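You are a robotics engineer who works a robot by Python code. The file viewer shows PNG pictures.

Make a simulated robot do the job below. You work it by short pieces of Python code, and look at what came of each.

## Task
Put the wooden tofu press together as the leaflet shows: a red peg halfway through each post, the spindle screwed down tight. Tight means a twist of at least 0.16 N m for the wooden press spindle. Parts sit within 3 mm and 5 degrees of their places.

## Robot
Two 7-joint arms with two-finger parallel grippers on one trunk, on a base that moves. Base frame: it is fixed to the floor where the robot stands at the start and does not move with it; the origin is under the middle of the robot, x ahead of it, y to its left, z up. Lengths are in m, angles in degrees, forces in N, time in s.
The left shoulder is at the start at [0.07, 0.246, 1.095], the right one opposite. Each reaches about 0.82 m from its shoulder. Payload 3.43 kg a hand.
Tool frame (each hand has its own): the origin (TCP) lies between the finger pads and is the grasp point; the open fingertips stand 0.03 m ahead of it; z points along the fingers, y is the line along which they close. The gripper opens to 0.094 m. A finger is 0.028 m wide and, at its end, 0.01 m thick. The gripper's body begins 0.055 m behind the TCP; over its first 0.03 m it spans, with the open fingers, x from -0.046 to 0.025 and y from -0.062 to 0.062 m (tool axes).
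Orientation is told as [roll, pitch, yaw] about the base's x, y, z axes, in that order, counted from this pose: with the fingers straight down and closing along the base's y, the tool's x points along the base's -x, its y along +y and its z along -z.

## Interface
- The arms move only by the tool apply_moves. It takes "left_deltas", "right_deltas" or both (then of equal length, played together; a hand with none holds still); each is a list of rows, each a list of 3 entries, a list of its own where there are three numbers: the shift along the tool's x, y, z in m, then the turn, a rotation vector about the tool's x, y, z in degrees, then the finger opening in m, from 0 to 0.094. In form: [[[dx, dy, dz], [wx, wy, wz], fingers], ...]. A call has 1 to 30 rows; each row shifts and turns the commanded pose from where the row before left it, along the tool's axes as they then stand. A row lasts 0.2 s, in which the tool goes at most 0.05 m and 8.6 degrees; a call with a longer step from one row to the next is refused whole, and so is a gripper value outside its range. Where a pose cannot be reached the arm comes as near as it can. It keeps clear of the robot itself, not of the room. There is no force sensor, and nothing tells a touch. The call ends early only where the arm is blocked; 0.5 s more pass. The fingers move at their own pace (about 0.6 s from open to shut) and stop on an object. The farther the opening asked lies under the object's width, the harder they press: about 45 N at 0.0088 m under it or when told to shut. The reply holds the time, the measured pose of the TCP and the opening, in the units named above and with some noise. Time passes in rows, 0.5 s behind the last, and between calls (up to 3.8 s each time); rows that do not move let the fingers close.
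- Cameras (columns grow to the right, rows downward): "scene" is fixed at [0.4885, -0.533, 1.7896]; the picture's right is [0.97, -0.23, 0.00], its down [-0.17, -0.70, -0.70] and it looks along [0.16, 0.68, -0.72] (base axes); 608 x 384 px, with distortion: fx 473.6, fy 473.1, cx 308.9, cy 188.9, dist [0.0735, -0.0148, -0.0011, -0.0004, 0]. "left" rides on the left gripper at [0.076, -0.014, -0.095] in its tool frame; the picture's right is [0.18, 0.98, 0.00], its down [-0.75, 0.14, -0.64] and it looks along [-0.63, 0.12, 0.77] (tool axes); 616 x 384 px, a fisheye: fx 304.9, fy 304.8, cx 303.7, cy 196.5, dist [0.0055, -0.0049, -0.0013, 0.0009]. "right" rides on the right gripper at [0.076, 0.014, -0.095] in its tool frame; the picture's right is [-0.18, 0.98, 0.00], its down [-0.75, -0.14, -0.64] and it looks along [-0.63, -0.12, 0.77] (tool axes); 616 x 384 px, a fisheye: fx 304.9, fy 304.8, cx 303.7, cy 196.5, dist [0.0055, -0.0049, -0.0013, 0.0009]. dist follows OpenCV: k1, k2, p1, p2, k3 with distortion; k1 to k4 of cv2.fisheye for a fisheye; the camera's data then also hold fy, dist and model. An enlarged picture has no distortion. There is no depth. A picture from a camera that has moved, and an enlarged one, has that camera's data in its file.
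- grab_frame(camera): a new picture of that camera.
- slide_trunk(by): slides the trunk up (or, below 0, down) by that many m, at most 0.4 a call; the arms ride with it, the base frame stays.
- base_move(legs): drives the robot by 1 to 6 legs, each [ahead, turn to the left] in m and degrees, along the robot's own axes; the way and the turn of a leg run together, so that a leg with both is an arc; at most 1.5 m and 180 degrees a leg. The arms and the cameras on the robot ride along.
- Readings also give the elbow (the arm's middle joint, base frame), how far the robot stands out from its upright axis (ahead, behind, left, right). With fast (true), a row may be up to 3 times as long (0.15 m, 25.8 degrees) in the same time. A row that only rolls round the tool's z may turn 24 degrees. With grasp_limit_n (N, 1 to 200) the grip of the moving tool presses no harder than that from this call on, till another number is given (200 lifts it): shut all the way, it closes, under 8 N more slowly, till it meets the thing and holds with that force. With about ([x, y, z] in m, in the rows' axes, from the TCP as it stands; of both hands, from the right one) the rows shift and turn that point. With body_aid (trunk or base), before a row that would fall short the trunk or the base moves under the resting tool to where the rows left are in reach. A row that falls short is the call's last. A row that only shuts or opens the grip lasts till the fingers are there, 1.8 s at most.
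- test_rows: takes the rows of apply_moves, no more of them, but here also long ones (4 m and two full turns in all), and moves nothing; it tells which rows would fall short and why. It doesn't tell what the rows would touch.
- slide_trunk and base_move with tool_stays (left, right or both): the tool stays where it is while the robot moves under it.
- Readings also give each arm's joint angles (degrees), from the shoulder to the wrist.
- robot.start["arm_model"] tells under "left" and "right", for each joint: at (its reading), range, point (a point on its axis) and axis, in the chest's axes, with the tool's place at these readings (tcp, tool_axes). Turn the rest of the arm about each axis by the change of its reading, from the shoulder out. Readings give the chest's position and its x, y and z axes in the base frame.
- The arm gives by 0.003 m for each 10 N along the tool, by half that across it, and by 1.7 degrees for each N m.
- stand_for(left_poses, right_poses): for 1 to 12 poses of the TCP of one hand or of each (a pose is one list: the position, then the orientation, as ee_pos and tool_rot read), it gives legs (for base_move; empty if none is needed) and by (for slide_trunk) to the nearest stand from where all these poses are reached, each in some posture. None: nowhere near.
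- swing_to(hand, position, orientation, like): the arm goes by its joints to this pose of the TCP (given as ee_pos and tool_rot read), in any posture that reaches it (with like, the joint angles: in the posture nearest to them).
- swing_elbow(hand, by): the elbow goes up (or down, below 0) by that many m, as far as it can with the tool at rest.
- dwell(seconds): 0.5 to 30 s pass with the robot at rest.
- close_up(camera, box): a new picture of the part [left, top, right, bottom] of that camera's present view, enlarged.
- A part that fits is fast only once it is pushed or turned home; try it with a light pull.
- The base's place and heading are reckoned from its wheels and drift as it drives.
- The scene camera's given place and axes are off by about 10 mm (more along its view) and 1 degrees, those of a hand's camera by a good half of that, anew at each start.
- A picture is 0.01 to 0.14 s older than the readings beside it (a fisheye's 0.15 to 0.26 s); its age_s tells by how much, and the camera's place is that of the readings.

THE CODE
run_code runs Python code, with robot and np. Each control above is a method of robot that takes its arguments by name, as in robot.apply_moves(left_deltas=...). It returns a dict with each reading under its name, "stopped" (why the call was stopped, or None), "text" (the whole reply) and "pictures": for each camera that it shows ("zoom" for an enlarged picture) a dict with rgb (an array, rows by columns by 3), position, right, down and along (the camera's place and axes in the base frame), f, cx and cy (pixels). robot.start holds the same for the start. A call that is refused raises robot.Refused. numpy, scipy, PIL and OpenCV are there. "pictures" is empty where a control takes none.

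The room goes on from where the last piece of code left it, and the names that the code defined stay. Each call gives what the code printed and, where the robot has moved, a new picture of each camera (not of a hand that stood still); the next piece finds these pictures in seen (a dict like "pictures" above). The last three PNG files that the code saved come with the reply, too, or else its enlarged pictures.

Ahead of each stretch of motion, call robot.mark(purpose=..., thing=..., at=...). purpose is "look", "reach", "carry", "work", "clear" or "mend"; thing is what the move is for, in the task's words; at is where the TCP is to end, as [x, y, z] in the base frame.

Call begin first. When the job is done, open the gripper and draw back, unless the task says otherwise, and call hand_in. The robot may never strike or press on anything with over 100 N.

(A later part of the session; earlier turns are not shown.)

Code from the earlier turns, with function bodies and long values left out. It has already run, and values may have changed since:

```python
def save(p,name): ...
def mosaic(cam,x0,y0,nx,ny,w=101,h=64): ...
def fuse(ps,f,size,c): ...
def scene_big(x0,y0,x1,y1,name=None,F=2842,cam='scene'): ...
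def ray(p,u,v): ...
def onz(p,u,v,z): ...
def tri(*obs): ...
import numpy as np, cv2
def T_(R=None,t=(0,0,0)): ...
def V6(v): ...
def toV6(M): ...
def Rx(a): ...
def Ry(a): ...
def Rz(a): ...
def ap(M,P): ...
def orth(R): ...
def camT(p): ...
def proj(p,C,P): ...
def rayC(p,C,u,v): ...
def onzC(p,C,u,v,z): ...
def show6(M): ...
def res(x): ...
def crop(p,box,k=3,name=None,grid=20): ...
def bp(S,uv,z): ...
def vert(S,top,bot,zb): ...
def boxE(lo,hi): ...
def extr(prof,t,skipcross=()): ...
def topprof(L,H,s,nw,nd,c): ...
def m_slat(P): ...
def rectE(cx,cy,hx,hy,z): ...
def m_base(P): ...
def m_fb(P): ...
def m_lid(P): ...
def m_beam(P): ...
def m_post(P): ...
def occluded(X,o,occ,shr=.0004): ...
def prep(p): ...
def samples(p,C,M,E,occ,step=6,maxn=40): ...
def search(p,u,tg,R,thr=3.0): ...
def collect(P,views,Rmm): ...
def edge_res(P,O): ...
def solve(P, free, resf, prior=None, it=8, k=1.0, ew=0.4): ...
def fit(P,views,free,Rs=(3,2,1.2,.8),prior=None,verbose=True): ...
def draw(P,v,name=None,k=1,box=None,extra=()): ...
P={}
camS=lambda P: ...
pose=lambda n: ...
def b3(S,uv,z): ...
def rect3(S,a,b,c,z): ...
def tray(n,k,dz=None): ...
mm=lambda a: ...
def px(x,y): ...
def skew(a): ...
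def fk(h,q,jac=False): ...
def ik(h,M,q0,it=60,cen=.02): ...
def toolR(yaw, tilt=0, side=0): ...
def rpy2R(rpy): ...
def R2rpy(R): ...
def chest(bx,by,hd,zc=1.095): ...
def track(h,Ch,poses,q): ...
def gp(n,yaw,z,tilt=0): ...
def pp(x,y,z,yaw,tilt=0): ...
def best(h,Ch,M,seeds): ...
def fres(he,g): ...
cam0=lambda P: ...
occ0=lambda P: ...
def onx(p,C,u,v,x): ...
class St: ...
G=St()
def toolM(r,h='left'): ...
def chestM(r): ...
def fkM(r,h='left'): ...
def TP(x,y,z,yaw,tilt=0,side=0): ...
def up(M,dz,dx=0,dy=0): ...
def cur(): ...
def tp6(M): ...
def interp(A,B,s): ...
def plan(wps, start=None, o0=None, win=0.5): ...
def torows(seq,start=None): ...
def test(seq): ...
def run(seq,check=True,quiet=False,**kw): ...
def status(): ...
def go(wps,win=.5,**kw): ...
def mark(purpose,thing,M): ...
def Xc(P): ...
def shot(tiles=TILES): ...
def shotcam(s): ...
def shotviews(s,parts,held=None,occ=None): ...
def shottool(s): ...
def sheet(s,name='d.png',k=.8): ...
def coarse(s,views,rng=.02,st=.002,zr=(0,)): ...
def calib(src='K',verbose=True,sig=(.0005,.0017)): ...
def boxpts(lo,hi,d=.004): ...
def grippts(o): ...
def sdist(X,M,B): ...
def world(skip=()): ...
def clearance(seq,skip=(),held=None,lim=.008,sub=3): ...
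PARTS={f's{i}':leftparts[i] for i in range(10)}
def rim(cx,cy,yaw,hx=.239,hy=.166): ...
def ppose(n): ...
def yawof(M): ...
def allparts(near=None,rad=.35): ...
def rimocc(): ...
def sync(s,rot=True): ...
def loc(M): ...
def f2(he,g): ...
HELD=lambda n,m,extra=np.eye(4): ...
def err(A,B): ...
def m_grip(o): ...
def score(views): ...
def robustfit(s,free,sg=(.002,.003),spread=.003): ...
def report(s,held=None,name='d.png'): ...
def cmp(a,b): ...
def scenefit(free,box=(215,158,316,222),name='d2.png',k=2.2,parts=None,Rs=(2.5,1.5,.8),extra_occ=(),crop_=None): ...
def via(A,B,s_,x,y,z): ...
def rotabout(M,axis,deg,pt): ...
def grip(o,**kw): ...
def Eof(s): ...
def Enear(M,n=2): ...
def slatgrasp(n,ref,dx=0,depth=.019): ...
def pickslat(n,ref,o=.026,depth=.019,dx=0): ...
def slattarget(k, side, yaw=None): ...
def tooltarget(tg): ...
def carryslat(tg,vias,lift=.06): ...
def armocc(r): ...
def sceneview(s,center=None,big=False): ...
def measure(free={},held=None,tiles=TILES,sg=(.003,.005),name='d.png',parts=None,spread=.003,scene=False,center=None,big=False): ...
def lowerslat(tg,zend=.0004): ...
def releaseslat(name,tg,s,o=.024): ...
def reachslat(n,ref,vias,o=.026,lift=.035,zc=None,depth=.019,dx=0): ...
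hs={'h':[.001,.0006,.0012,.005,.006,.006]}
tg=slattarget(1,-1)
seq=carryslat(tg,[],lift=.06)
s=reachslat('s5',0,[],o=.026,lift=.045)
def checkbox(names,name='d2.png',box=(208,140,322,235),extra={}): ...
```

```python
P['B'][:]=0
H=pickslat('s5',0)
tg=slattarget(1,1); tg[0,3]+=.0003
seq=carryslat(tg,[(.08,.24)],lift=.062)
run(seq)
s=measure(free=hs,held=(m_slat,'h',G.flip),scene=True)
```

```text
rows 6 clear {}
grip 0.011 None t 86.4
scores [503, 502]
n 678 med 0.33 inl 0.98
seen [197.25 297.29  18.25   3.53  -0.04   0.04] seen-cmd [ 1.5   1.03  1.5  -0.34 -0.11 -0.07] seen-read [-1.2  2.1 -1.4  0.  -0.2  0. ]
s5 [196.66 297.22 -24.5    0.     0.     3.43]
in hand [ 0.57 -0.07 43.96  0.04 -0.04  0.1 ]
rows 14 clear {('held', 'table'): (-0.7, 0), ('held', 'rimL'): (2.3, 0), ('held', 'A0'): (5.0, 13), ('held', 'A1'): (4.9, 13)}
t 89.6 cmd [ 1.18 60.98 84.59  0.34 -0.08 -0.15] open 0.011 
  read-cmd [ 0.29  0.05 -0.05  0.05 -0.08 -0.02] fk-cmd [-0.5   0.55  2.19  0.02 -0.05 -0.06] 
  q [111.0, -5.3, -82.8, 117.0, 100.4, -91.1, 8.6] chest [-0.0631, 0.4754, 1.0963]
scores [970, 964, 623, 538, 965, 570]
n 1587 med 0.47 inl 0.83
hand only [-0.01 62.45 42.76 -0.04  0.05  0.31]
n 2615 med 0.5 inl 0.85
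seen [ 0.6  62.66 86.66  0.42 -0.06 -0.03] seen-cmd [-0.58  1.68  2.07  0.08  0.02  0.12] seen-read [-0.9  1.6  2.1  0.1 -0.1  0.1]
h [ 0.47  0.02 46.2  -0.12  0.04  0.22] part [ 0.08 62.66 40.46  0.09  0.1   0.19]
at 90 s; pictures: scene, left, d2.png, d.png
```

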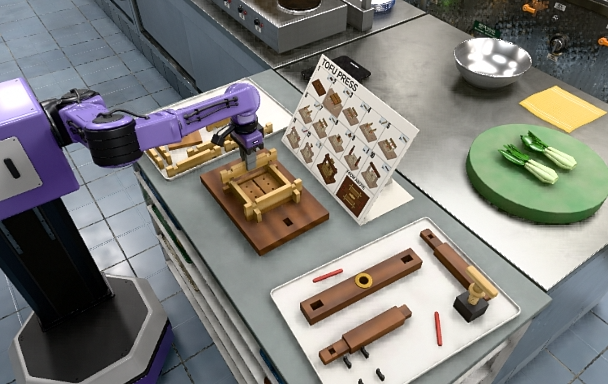

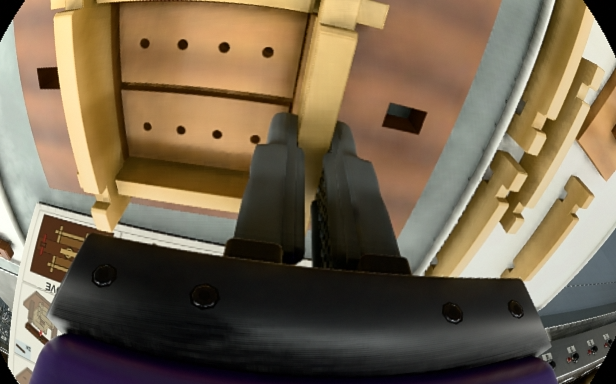

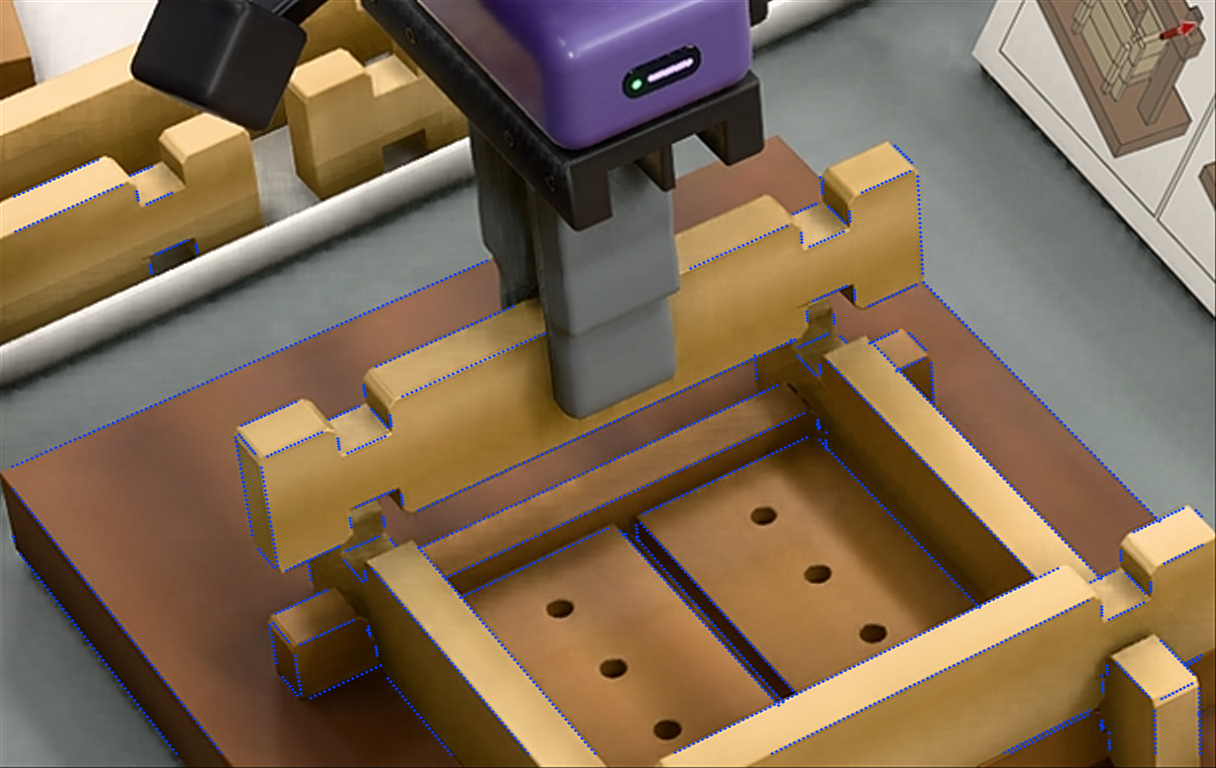

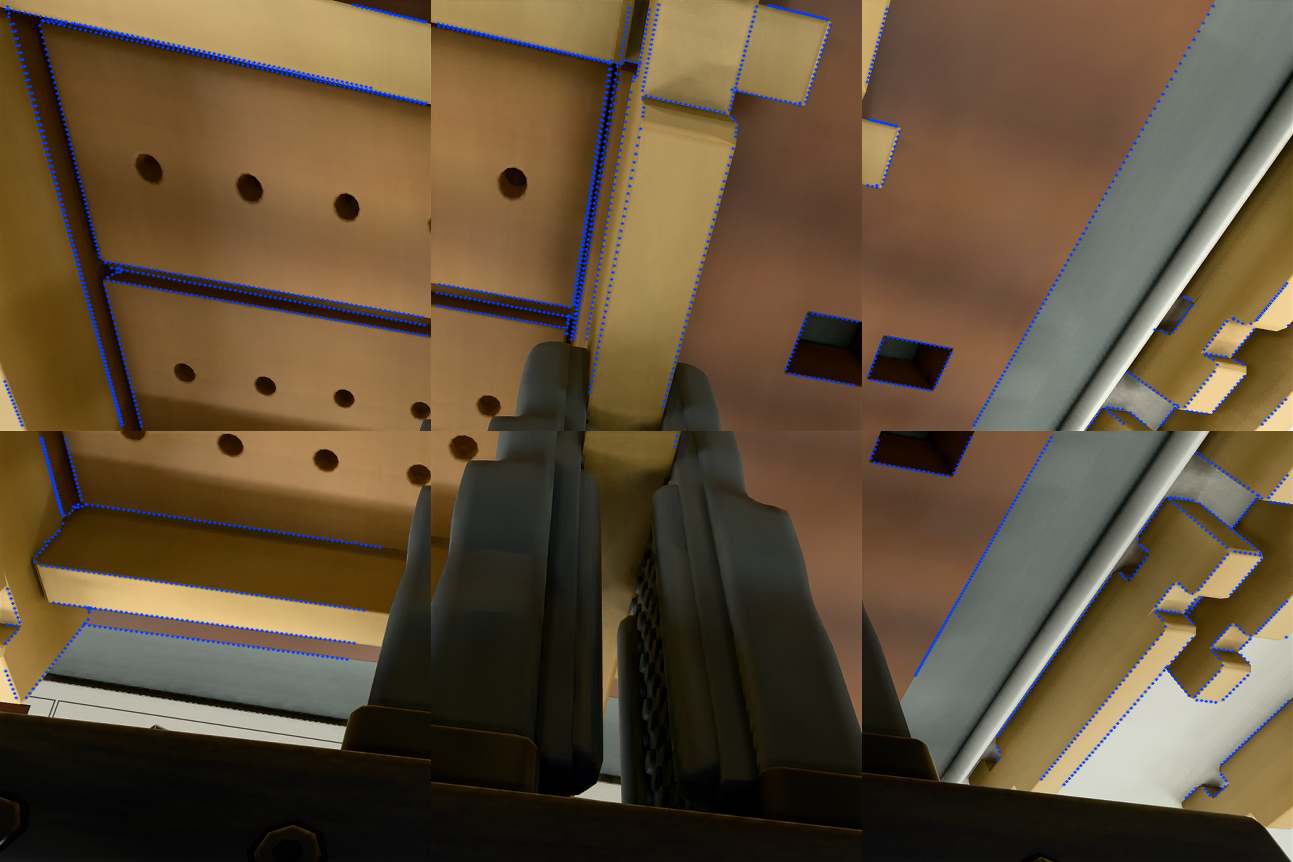

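```python
s=lowerslat(tg,-.0003)
```

```text
scores [816, 826, 822, 822, 815, 834]
n 1269 med 0.35 inl 0.85
hand only [ 0.05 60.26 18.89 -0.38 -0.2  -0.15]
n 2346 med 0.5 inl 0.86
seen [ 0.39 60.67 63.6   0.02  0.32 -0.33] seen-cmd [-0.93  1.18  1.77 -0.12  0.3  -0.09] seen-read [-0.9  1.2  0.2  0.   0.2 -0.2]
h [ 0.38  0.05 45.56 -0.32  0.09  0.28] part [ 0.26 60.45 18.04 -0.01 -0.23 -0.26]
off target [-0.  -0.6  0. ] chest [-0.02  0.02]
at 91 s; pictures: scene, left, d2.png
```

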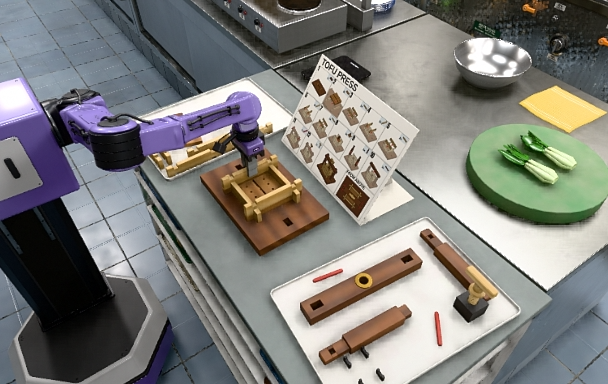

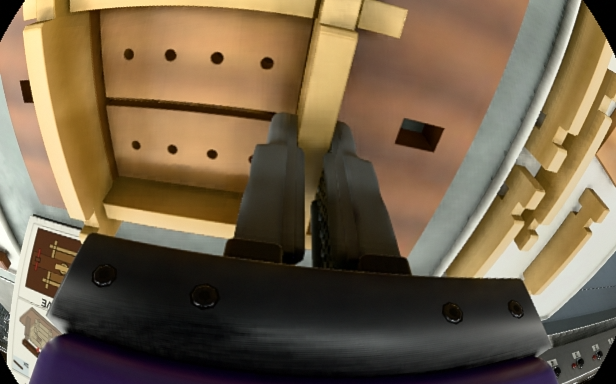

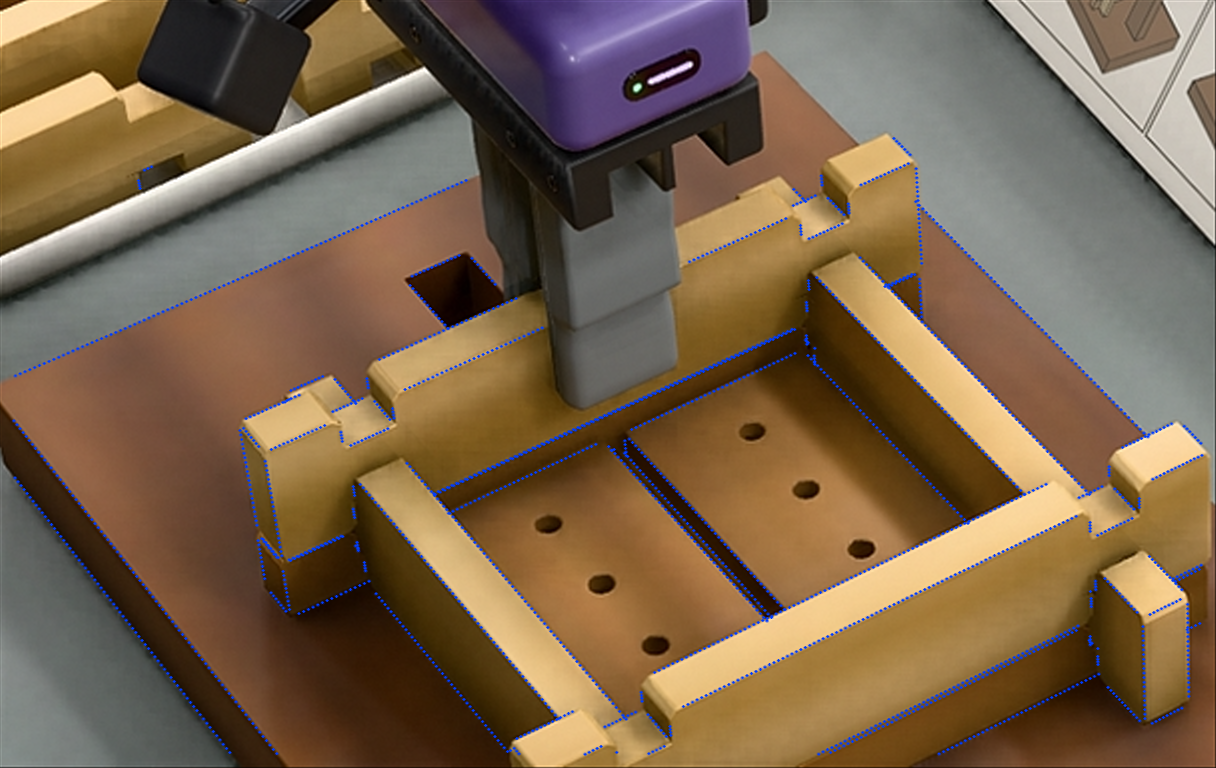

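```python
releaseslat('B1',tg,s)
s=reachslat('s7',0,[],o=.026,lift=.04)
def checkbox(names,name='d2.png',box=(208,135,322,235),extra={},zfree=.001):
    fr={n:[.002,.002,zfree,.005,.005,.01] for n in names}; fr.update(extra)
    return scenefit(fr,box=box,name=name,k=1.6,extra_occ=armocc(G.r))
checkbox(['A0','A1','B0','B1'],name=None,zfree=.0005)
H=pickslat('s7',0)
tg=slattarget(2,1); tg[0,3]+=.0003
seq=carryslat(tg,[(.085,.24)],lift=.07)
run(seq)
s=measure(free=hs,held=(m_slat,'h',G.flip),scene=True)
```

```text
grip 0.0241 None t 91.7
rows 14 clear {('grip', 'B1'): (4.2, 1)}
scores [345, 346, 345, 282, 344, 74]
n 440 med 0.21 inl 0.98
seen [ 99.   371.35  56.85   3.3    0.14   0.17] seen-cmd [ 0.86  1.19  2.42 -0.25  0.22  0.23] seen-read [ 0.   1.  -0.3  0.1 -0.1  0.1]
s7 [ 98.57 370.92 -24.5    0.     0.     3.41]
n 1444 med 0.32 inl 0.9
A0 [ 61.77  -0.46  -0.13   0.21  -0.09 -89.86] [0.3 0.5 0.5 3.5 3.6 1.7]
A1 [-60.92  -0.69  -0.02  -0.42   0.07 -89.75] [0.2 0.5 0.5 2.9 3.1 1.3]
B0 [  0.85 -60.54  18.29   0.89  -0.1   -0.21] [0.3 0.4 0.5 3.1 2.6 2.1]
B1 [-0.34 60.69 18.02  0.48 -0.14 -0.23] [0.3 0.5 0.5 3.4 2.6 2.4]
rows 6 clear {}
grip 0.011 None t 97.2
scores [219, 219]
n 272 med 0.13 inl 0.96
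seen [ 99.31 370.6   21.33   3.38  -0.08  -0.14] seen-cmd [ 1.6   0.89  2.45 -0.29  0.14  0.09] seen-read [-1.2  0.9 -1.6  0.1  0.   0.1]
s7 [ 98.52 370.23 -24.5    0.     0.     3.27]
in hand [ 0.75 -0.2  47.04 -0.14 -0.08  0.1 ]
rows 19 clear {('held', 'table'): (-1.8, 0), ('held', 'B0'): (5.1, 18), ('held', 'B1'): (5.2, 18)}
t 101.4 cmd [ 61.6   -1.02 106.18 -89.96  -0.01  -0.18] open 0.011 
  read-cmd [-0.02 -0.21  2.05  0.29 -0.18 -0.12] fk-cmd [-0.33 -0.04  1.14  0.37 -0.24 -0.09] 
  q [107.0, 3.4, -85.9, 95.4, 104.1, -100.4, -66.6] chest [-0.0622, 0.4755, 1.0942]
scores [493, 753, 386, 754, 470, 320]
n 1180 med 0.41 inl 0.83
hand only [ 59.14  -0.05  61.2   -0.21   0.19 -90.29]
n 2040 med 0.39 inl 0.88
seen [ 59.62  -1.07 108.14 -90.15  -0.3   -0.2 ] seen-cmd [-1.98 -0.05  1.96 -0.19 -0.29 -0.02] seen-read [-2.   0.2 -0.1 -0.1  0.  -0.2]
h [ 0.69  0.19 48.24 -0.01  0.13 -0.16] part [ 59.65  -0.13  59.9   -0.19   0.43 -89.99]
at 101 s; pictures: scene, left, d2.png, d.png
```

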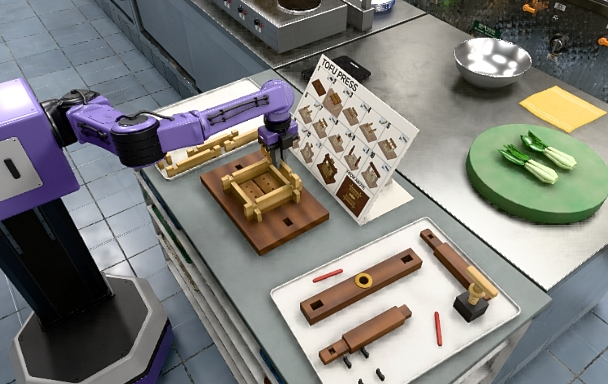

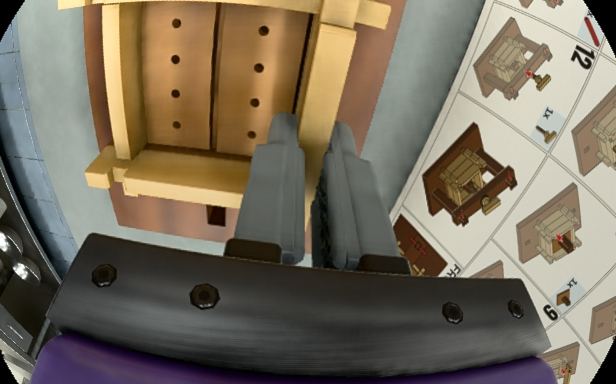

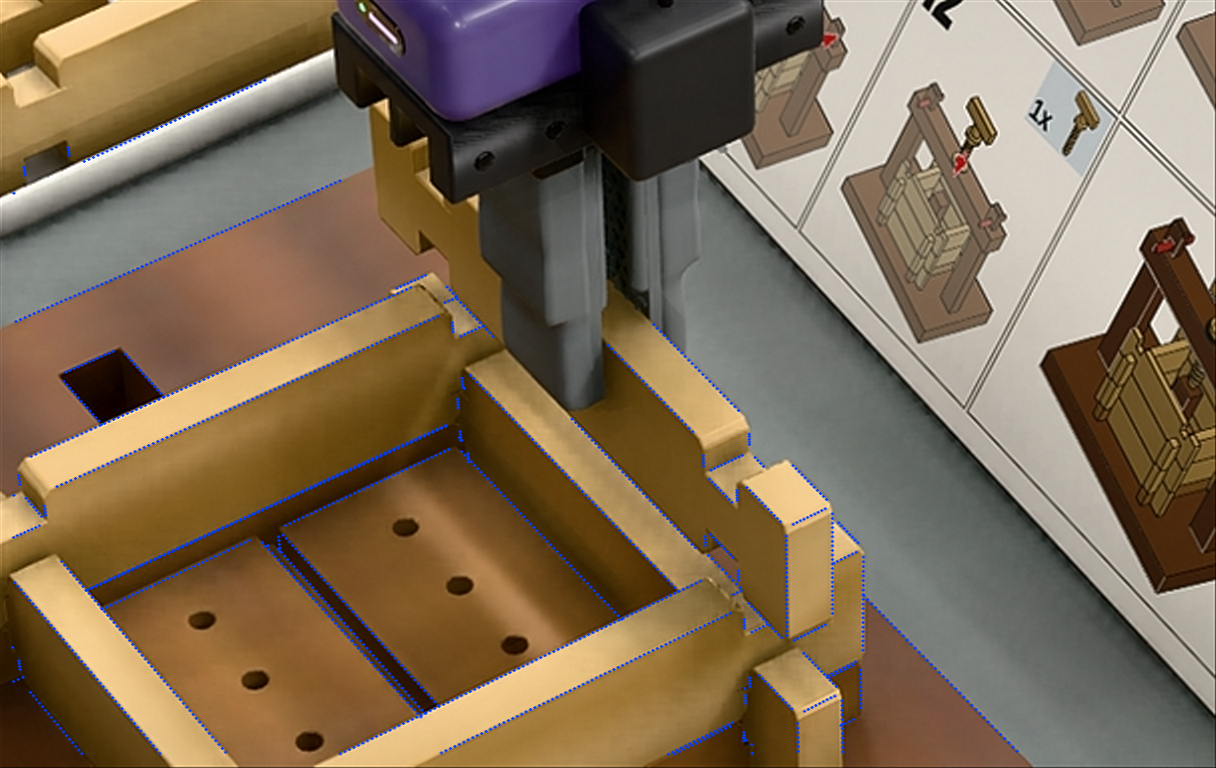

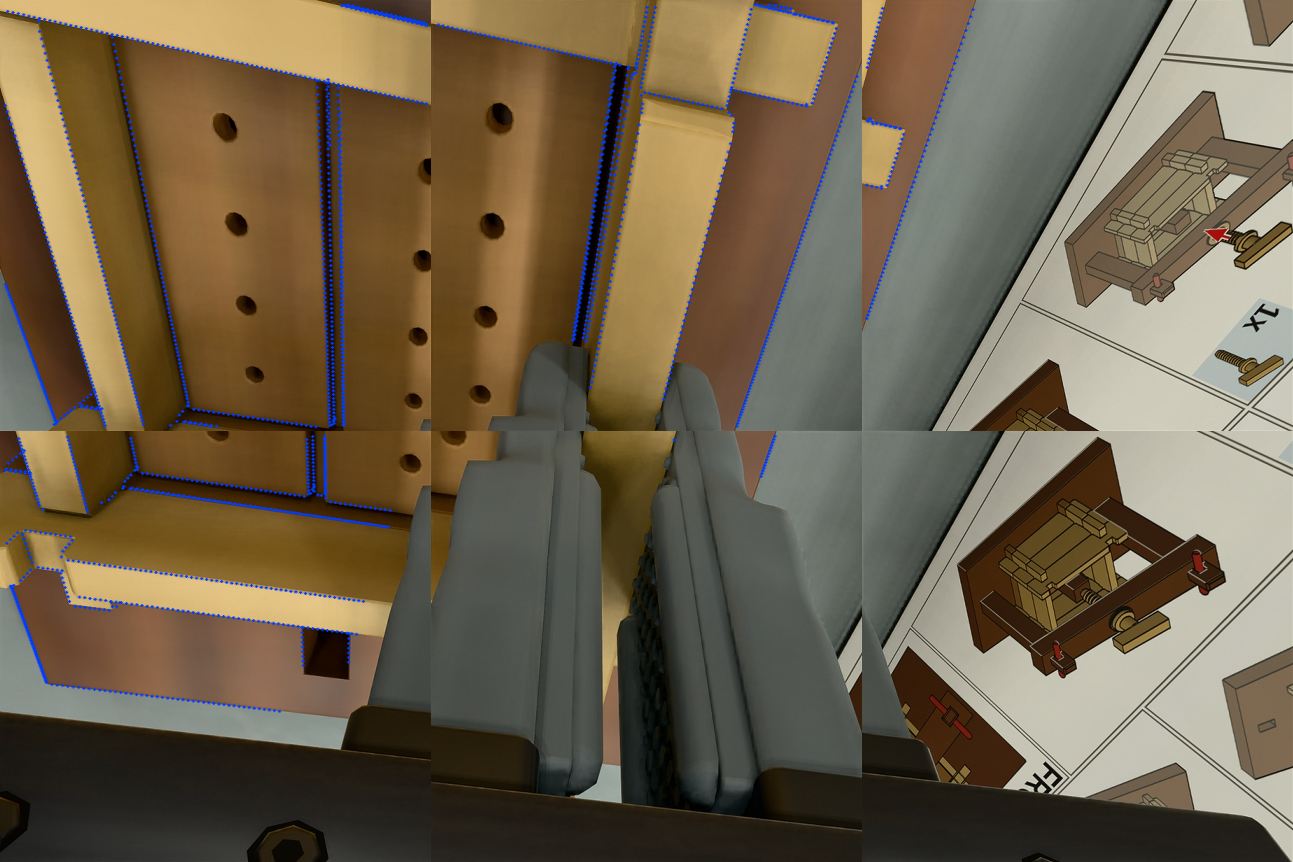

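```python
def slattarget2(k,side,sup,w=.7):
    nom=slattarget(k,side); pts=[]
    for n in sup:
        M=ppose(n); c=[ap(M,[sx*.0611,0,.03]) for sx in (1,-1)]
        pts.append(min(c,key=lambda q:np.linalg.norm(q[:2]-nom[:2,3])))
    mid=(pts[0]+pts[1])/2; d=pts[1]-pts[0]; y=np.degrees(np.arctan2(d[1],d[0])); y0=yawof(nom); y=(y-y0+90)%180-90
    t=nom[:3,3].copy(); t[:2]+=w*(mid[:2]-t[:2]); M=T_(Rz(y0+w*y),t); print('target',show6(M)); return M
tg=slattarget2(2,1,['B0','B1'])
s=lowerslat(tg,.0002)
```

```text
target [ 61.23  -0.36  36.     0.     0.   -89.6 ]
scores [572, 576, 577, 405, 570, 596]
n 962 med 0.34 inl 0.82
hand only [ 62.55  -0.22  35.95   0.1   -0.04 -90.02]
n 1842 med 0.5 inl 0.8
seen [ 62.5   -0.88  83.54 -90.02   0.2    0.18] seen-cmd [-0.54  0.02  1.05 -0.45 -0.22  0.17] seen-read [-1.4 -0.4 -0.7 -0.2  0.  -0. ]
h [ 0.82 -0.16 46.75  0.06 -0.04 -0.02] part [ 62.49  -0.22  36.78   0.12  -0.25 -89.99]
off target [1.3 0.1 0.8] chest [0.01 0.01]
at 103 s; pictures: scene, left, d2.png
```

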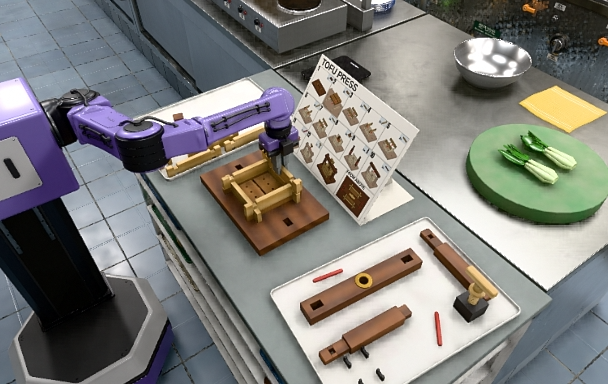

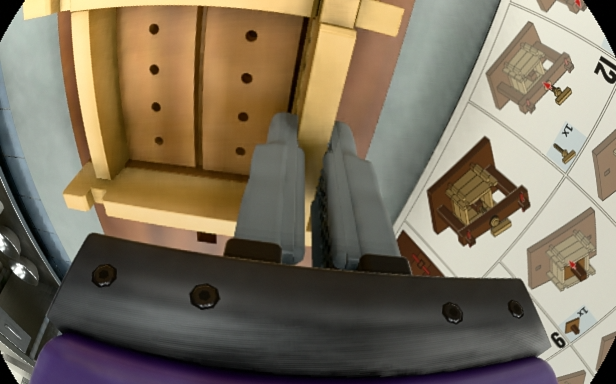

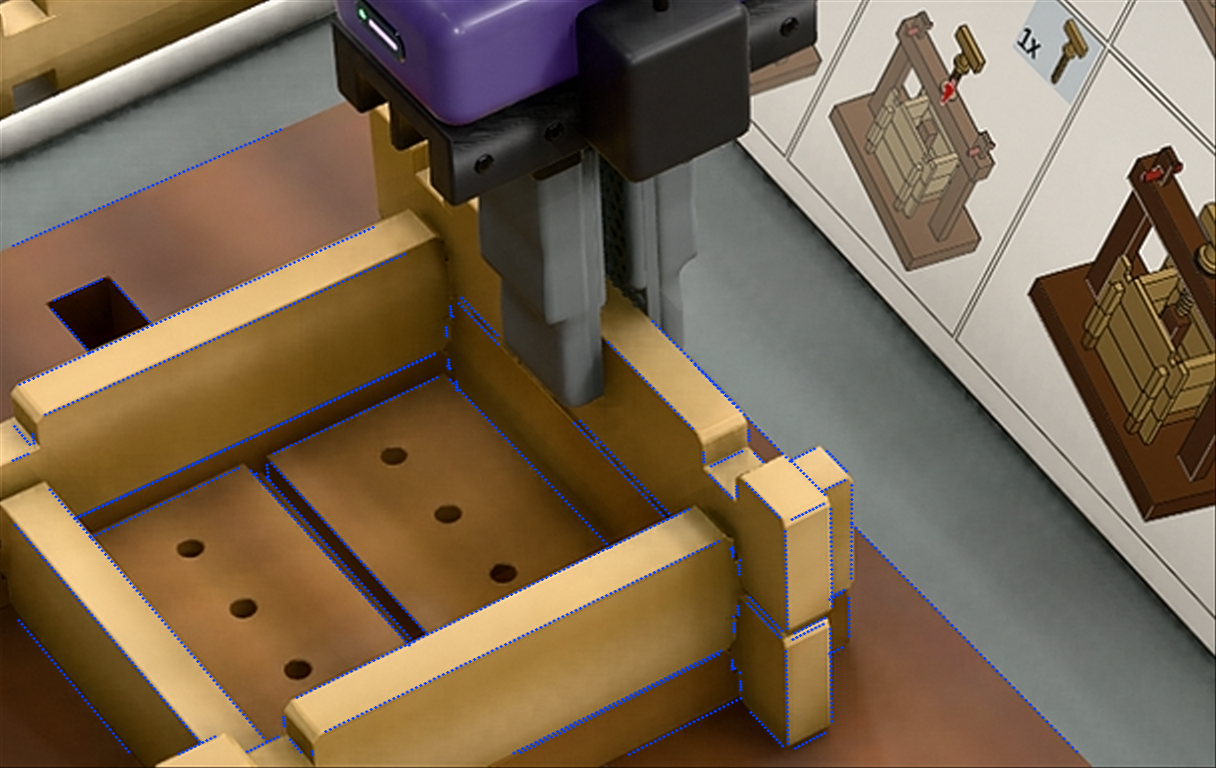

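```python
def releaseslat(name,tg,s,o=.024):
    d=tg[:3,3]-s['part'][:3,3]; d[:2]*=.8*(np.abs(d[:2])>.0009); d[2]=min(0,d[2]) if d[2]<-.0006 else 0
    if np.abs(d).max()>0: run([(up(cur(),d[2],d[0],d[1]),0)],quiet=True)
    mark('clear','slat',up(cur(),.035)); grip(o)
    P[name]=toV6(tg); PARTS[name]=(m_slat,pose(name))
releaseslat('C0',tg,s)
s=reachslat('s4',0,[],o=.026,lift=.04)
checkbox(['A0','A1','B0','B1','C0'],name=None,zfree=.0005)
H=pickslat('s4',0)
tg=slattarget2(2,-1,['B0','B1'])
seq=carryslat(tg,[(.04,.19)],lift=.09); print(test(seq))
```

```text
grip 0.0238 None t 104.3
rows 17 clear {('grip', 'C0'): (-0.9, 8)}
Traceback (most recent call last):
  File "code71", line 8, in <module>
    s=reachslat('s4',0,[],o=.026,lift=.04)
  File "code60", line 13, in reachslat
    assert all(v[0]>2 for v in c.values()),c
           ~~~^^^^^^^^^^^^^^^^^^^^^^^^^^^^
AssertionError: {('grip', 'C0'): (-0.9, 8)}
at 104 s; pictures: scene, left
```

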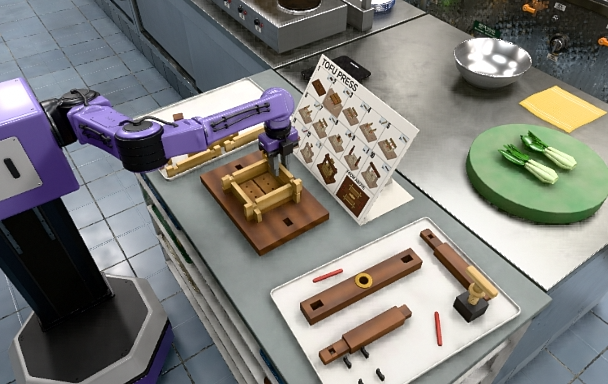

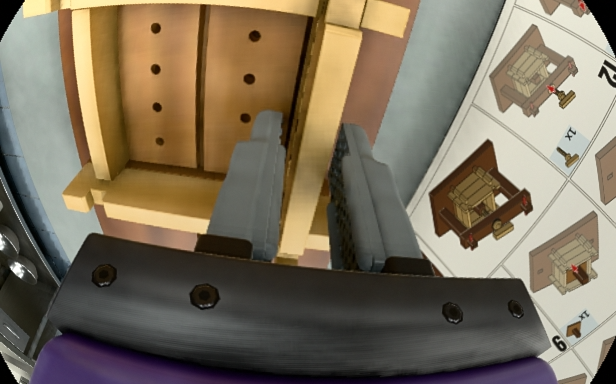

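```python
s=reachslat('s4',0,[(.08,.13)],o=.026,lift=.037)
checkbox(['A0','A1','B0','B1','C0'],name=None,zfree=.0005)
H=pickslat('s4',0)
tg=slattarget2(2,-1,['B0','B1'])
seq=carryslat(tg,[(.04,.19)],lift=.09); print(test(seq))
```

```text
rows 17 clear {('grip', 'C0'): (4.7, 2)}
scores [629, 628, 629, 519, 306, 626]
n 702 med 0.12 inl 0.98
seen [ 99.8  244.41  56.29   1.99   0.07  -0.06] seen-cmd [ 1.57  0.66  2.16 -0.04  0.14  0.  ] seen-read [ 0.3  1.5  0.9  0.2 -0.  -0.1]
s4 [ 99.02 244.61 -24.5    0.     0.     1.85]
n 1565 med 0.38 inl 0.87
A0 [ 61.52   0.36  -0.09   0.24  -0.1  -89.43] [0.3 0.5 0.5 4.6 4.2 3. ]
A1 [-60.59  -0.6   -0.06  -0.3   -0.03 -89.96] [0.2 0.5 0.5 3.1 3.2 1.3]
B0 [  0.94 -60.76  18.37   0.84  -0.22  -0.23] [0.3 0.4 0.5 3.1 2.9 2.3]
B1 [ 0.86 61.23 18.03  0.74 -0.17  0.04] [0.3 0.5 0.5 3.4 3.  2.8]
C0 [ 62.32   0.26  36.06  -0.03   0.01 -89.73] [0.3 0.5 0.5 3.  2.7 1.1]
rows 6 clear {}
grip 0.0111 None t 110.3
scores [663, 663]
n 763 med 0.17 inl 0.99
seen [ 98.81 244.33  19.5    1.94   0.04  -0.09] seen-cmd [ 1.37  0.37  0.37  0.06  0.18 -0.09] seen-read [-1.2  0.9 -0.6  0.2 -0.1 -0.2]
s4 [ 99.21 244.1  -24.5    0.     0.     1.87]
in hand [-0.36 -0.17 45.21 -0.09  0.04  0.06]
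target [-60.54  -0.05  36.     0.     0.   -89.98]
rows 19 clear {('grip', 's3'): (11.1, 0), ('grip', 'rimL'): (7.6, 0), ('held', 'table'): (0.4, 0), ('held', 'rimL'): (7.8, 0), ('held', 'C0'): (6.6, 10), ('held', 'B0'): (4.6, 18), ('held', 'B1'): (4.8, 18)}
every row is in reach
at 110 s; pictures: scene, left, d.png, d2.png
```

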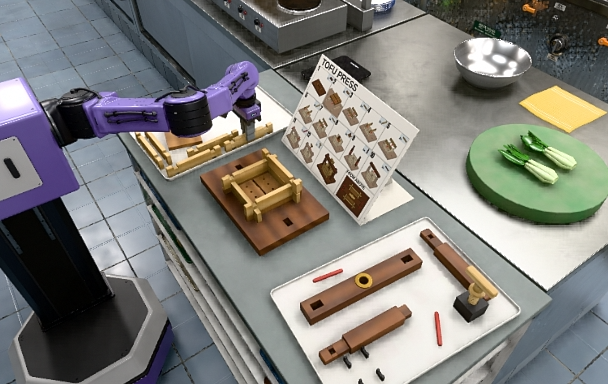

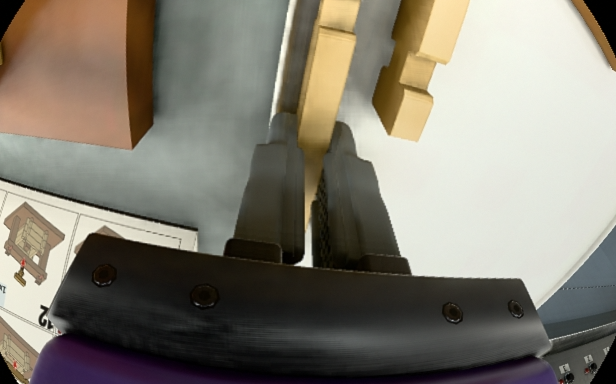

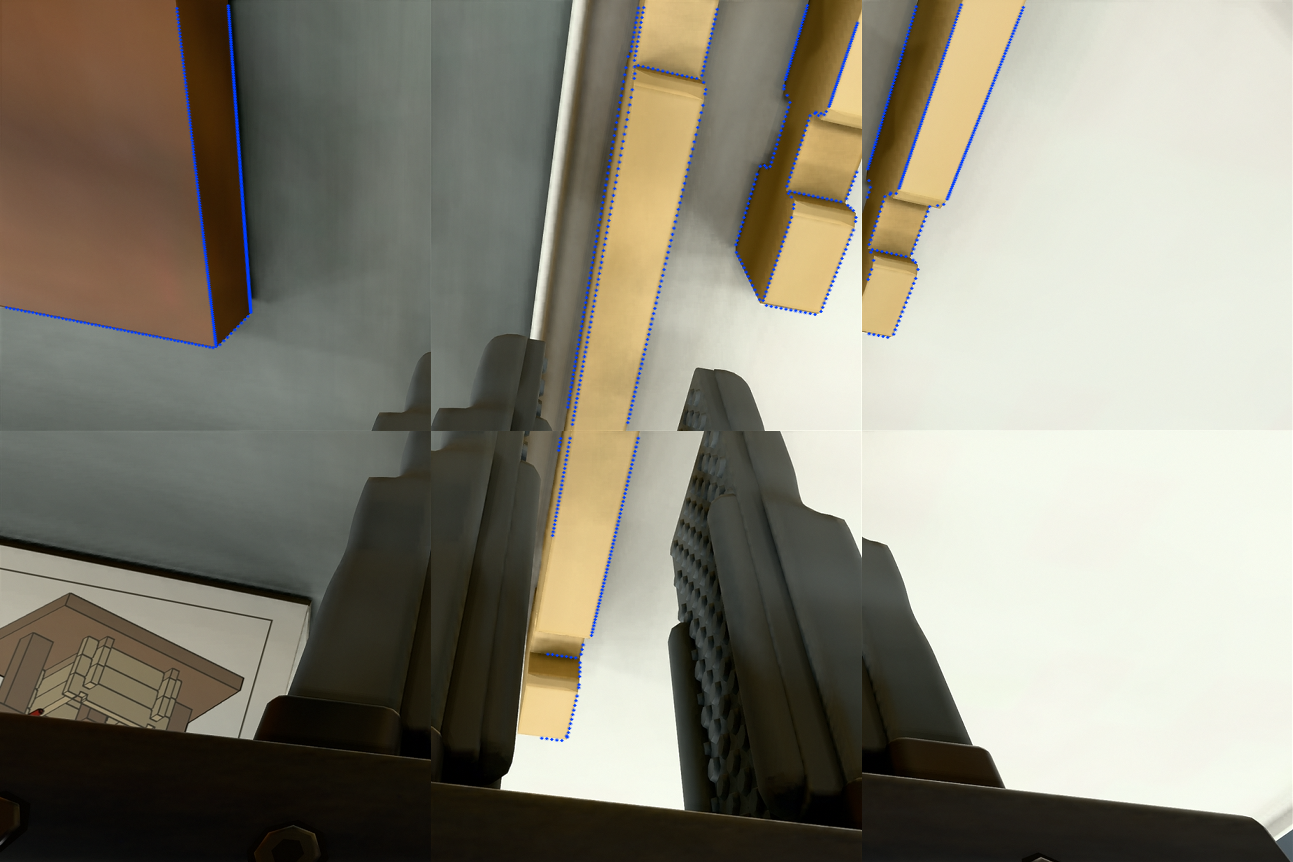

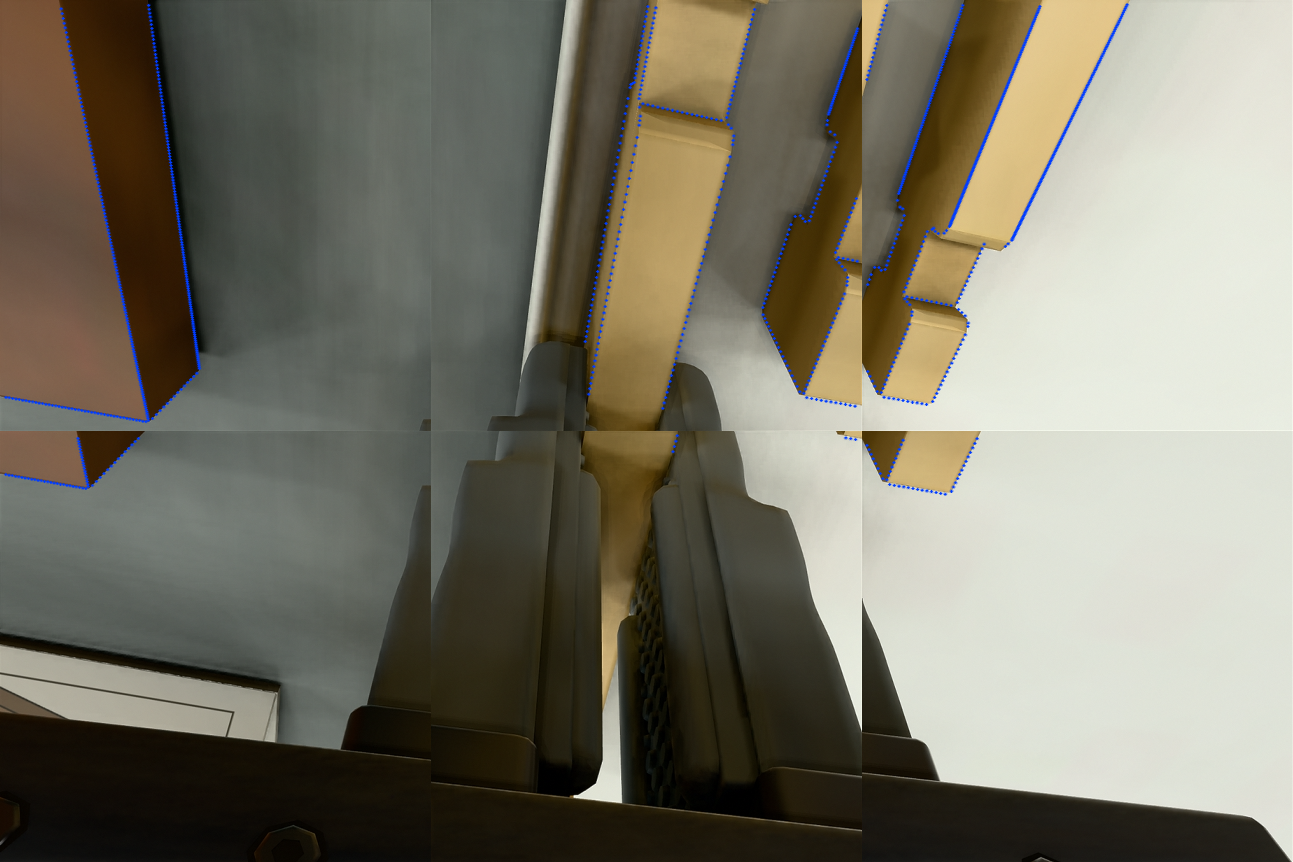

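```python
tg=slattarget2(2,-1,['B0','B1'],w=.2)
seq=carryslat(tg,[(0,.2)],lift=.085)
run(seq)
s=measure(free=hs,held=(m_slat,'h',G.flip),scene=True)
```

```text
target [-60.94  -0.02  36.     0.     0.   -89.99]
rows 19 clear {('grip', 's3'): (11.1, 0), ('grip', 'rimL'): (7.6, 0), ('held', 'table'): (0.3, 0), ('held', 'rimL'): (7.8, 0), ('held', 'C0'): (9.7, 10), ('held', 'B0'): (4.7, 18), ('held', 'B1'): (4.8, 18)}
t 114.5 cmd [-60.09   0.09 103.7  -89.85   0.13  -0.19] open 0.0111 
  read-cmd [-0.61  0.26  1.33  0.13 -0.19 -0.13] fk-cmd [-1.55 -1.14  2.82  0.11 -0.07 -0.13] 
  q [106.1, -20.9, -86.1, 119.0, 107.6, -102.0, -65.5] chest [-0.0624, 0.475, 1.095]
scores [831, 832, 835, 828, 828, 645]
n 1278 med 0.36 inl 0.88
hand only [-62.4    0.54  61.43  -0.2    0.28 -89.97]
n 2336 med 0.48 inl 0.87
seen [-62.19   0.68 106.82 -89.82  -0.27  -0.04] seen-cmd [-2.1   0.59  3.12  0.03 -0.4   0.15] seen-read [-1.5  0.3  1.8  0.2 -0.3 -0. ]
h [-0.57 -0.03 48.26  0.32  0.31  0.09] part [-62.26   0.34  58.55  -0.36   0.58 -89.92]
at 114 s; pictures: scene, left, d2.png, d.png
```

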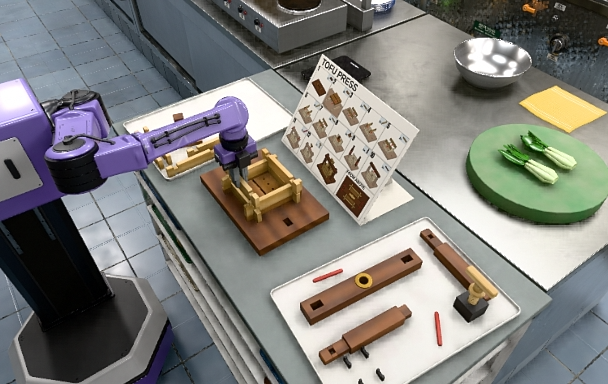

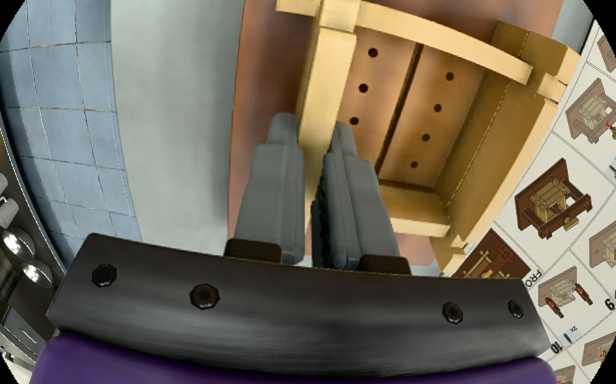

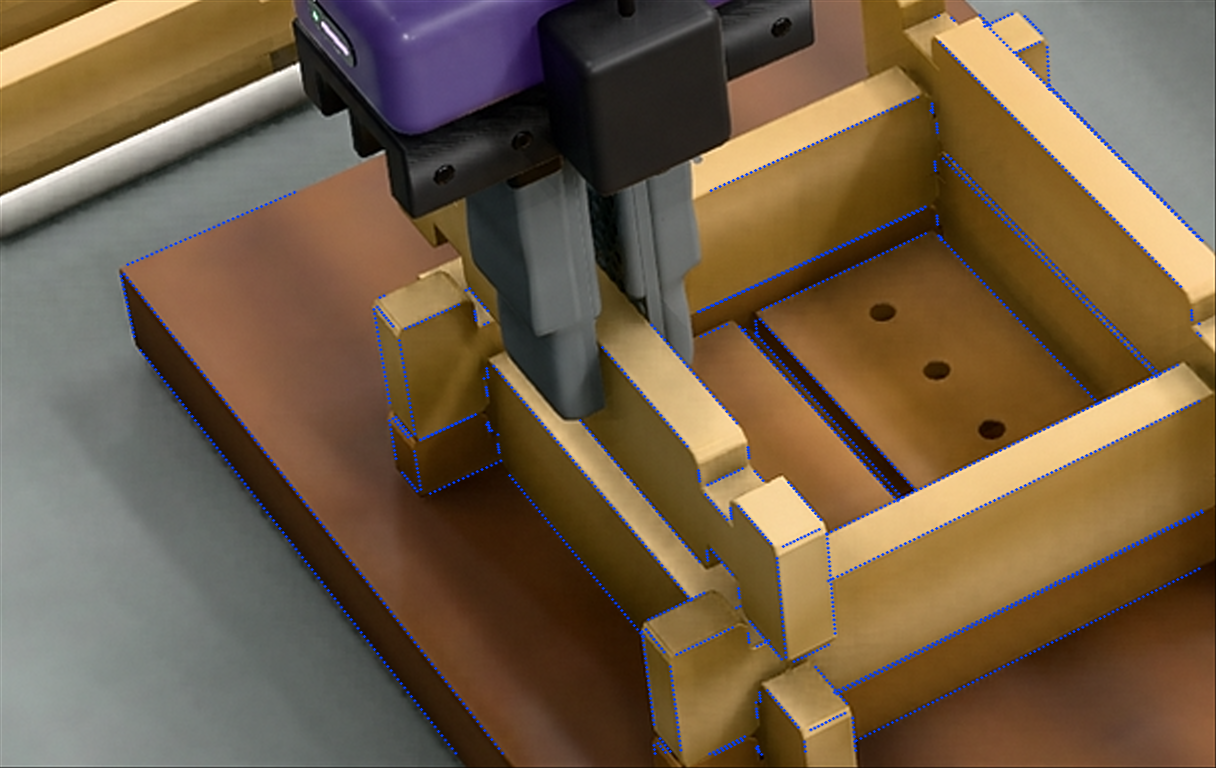

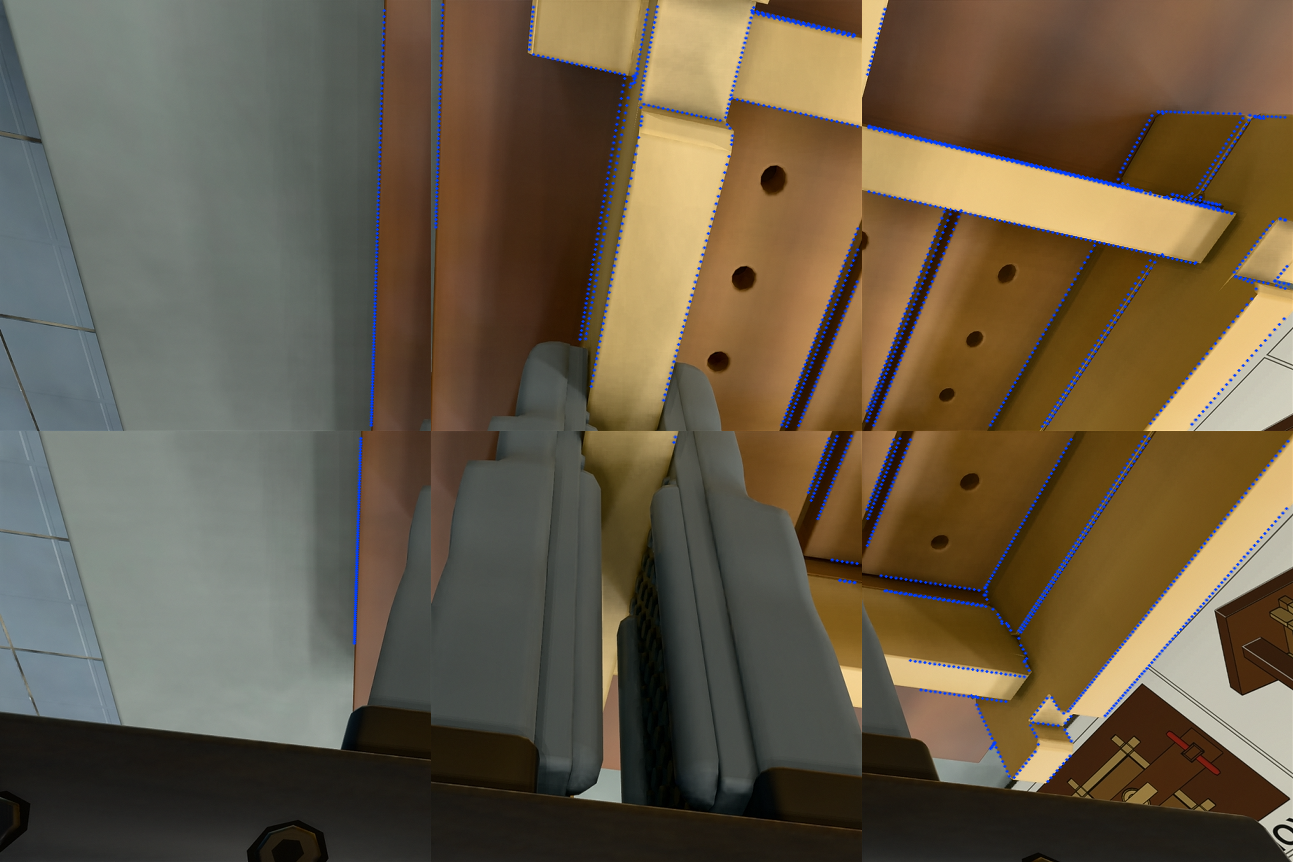

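```python
P['h'][2]=.047; P['h'][4]=.002
s=lowerslat(up(tg,0,-.0005),.0002)
```

```text
scores [751, 750, 750, 499, 751, 733]
n 1145 med 0.39 inl 0.88
hand only [-59.91   0.26  35.47   0.     0.23 -89.88]
n 2154 med 0.52 inl 0.87
seen [-59.99   0.59  81.7  -89.78  -0.05   0.35] seen-cmd [-0.44  0.56  1.6   0.15 -0.57  0.18] seen-read [-1.1  0.9 -0.9  0.1 -0.2 -0.1]
h [-0.4  -0.3  46.21  0.29  0.09  0.15] part [-60.01   0.23  35.5    0.05   0.13 -89.93]
off target [ 1.4  0.2 -0.5] chest [0.02 0.  ]
at 116 s; pictures: scene, left, d2.png
```

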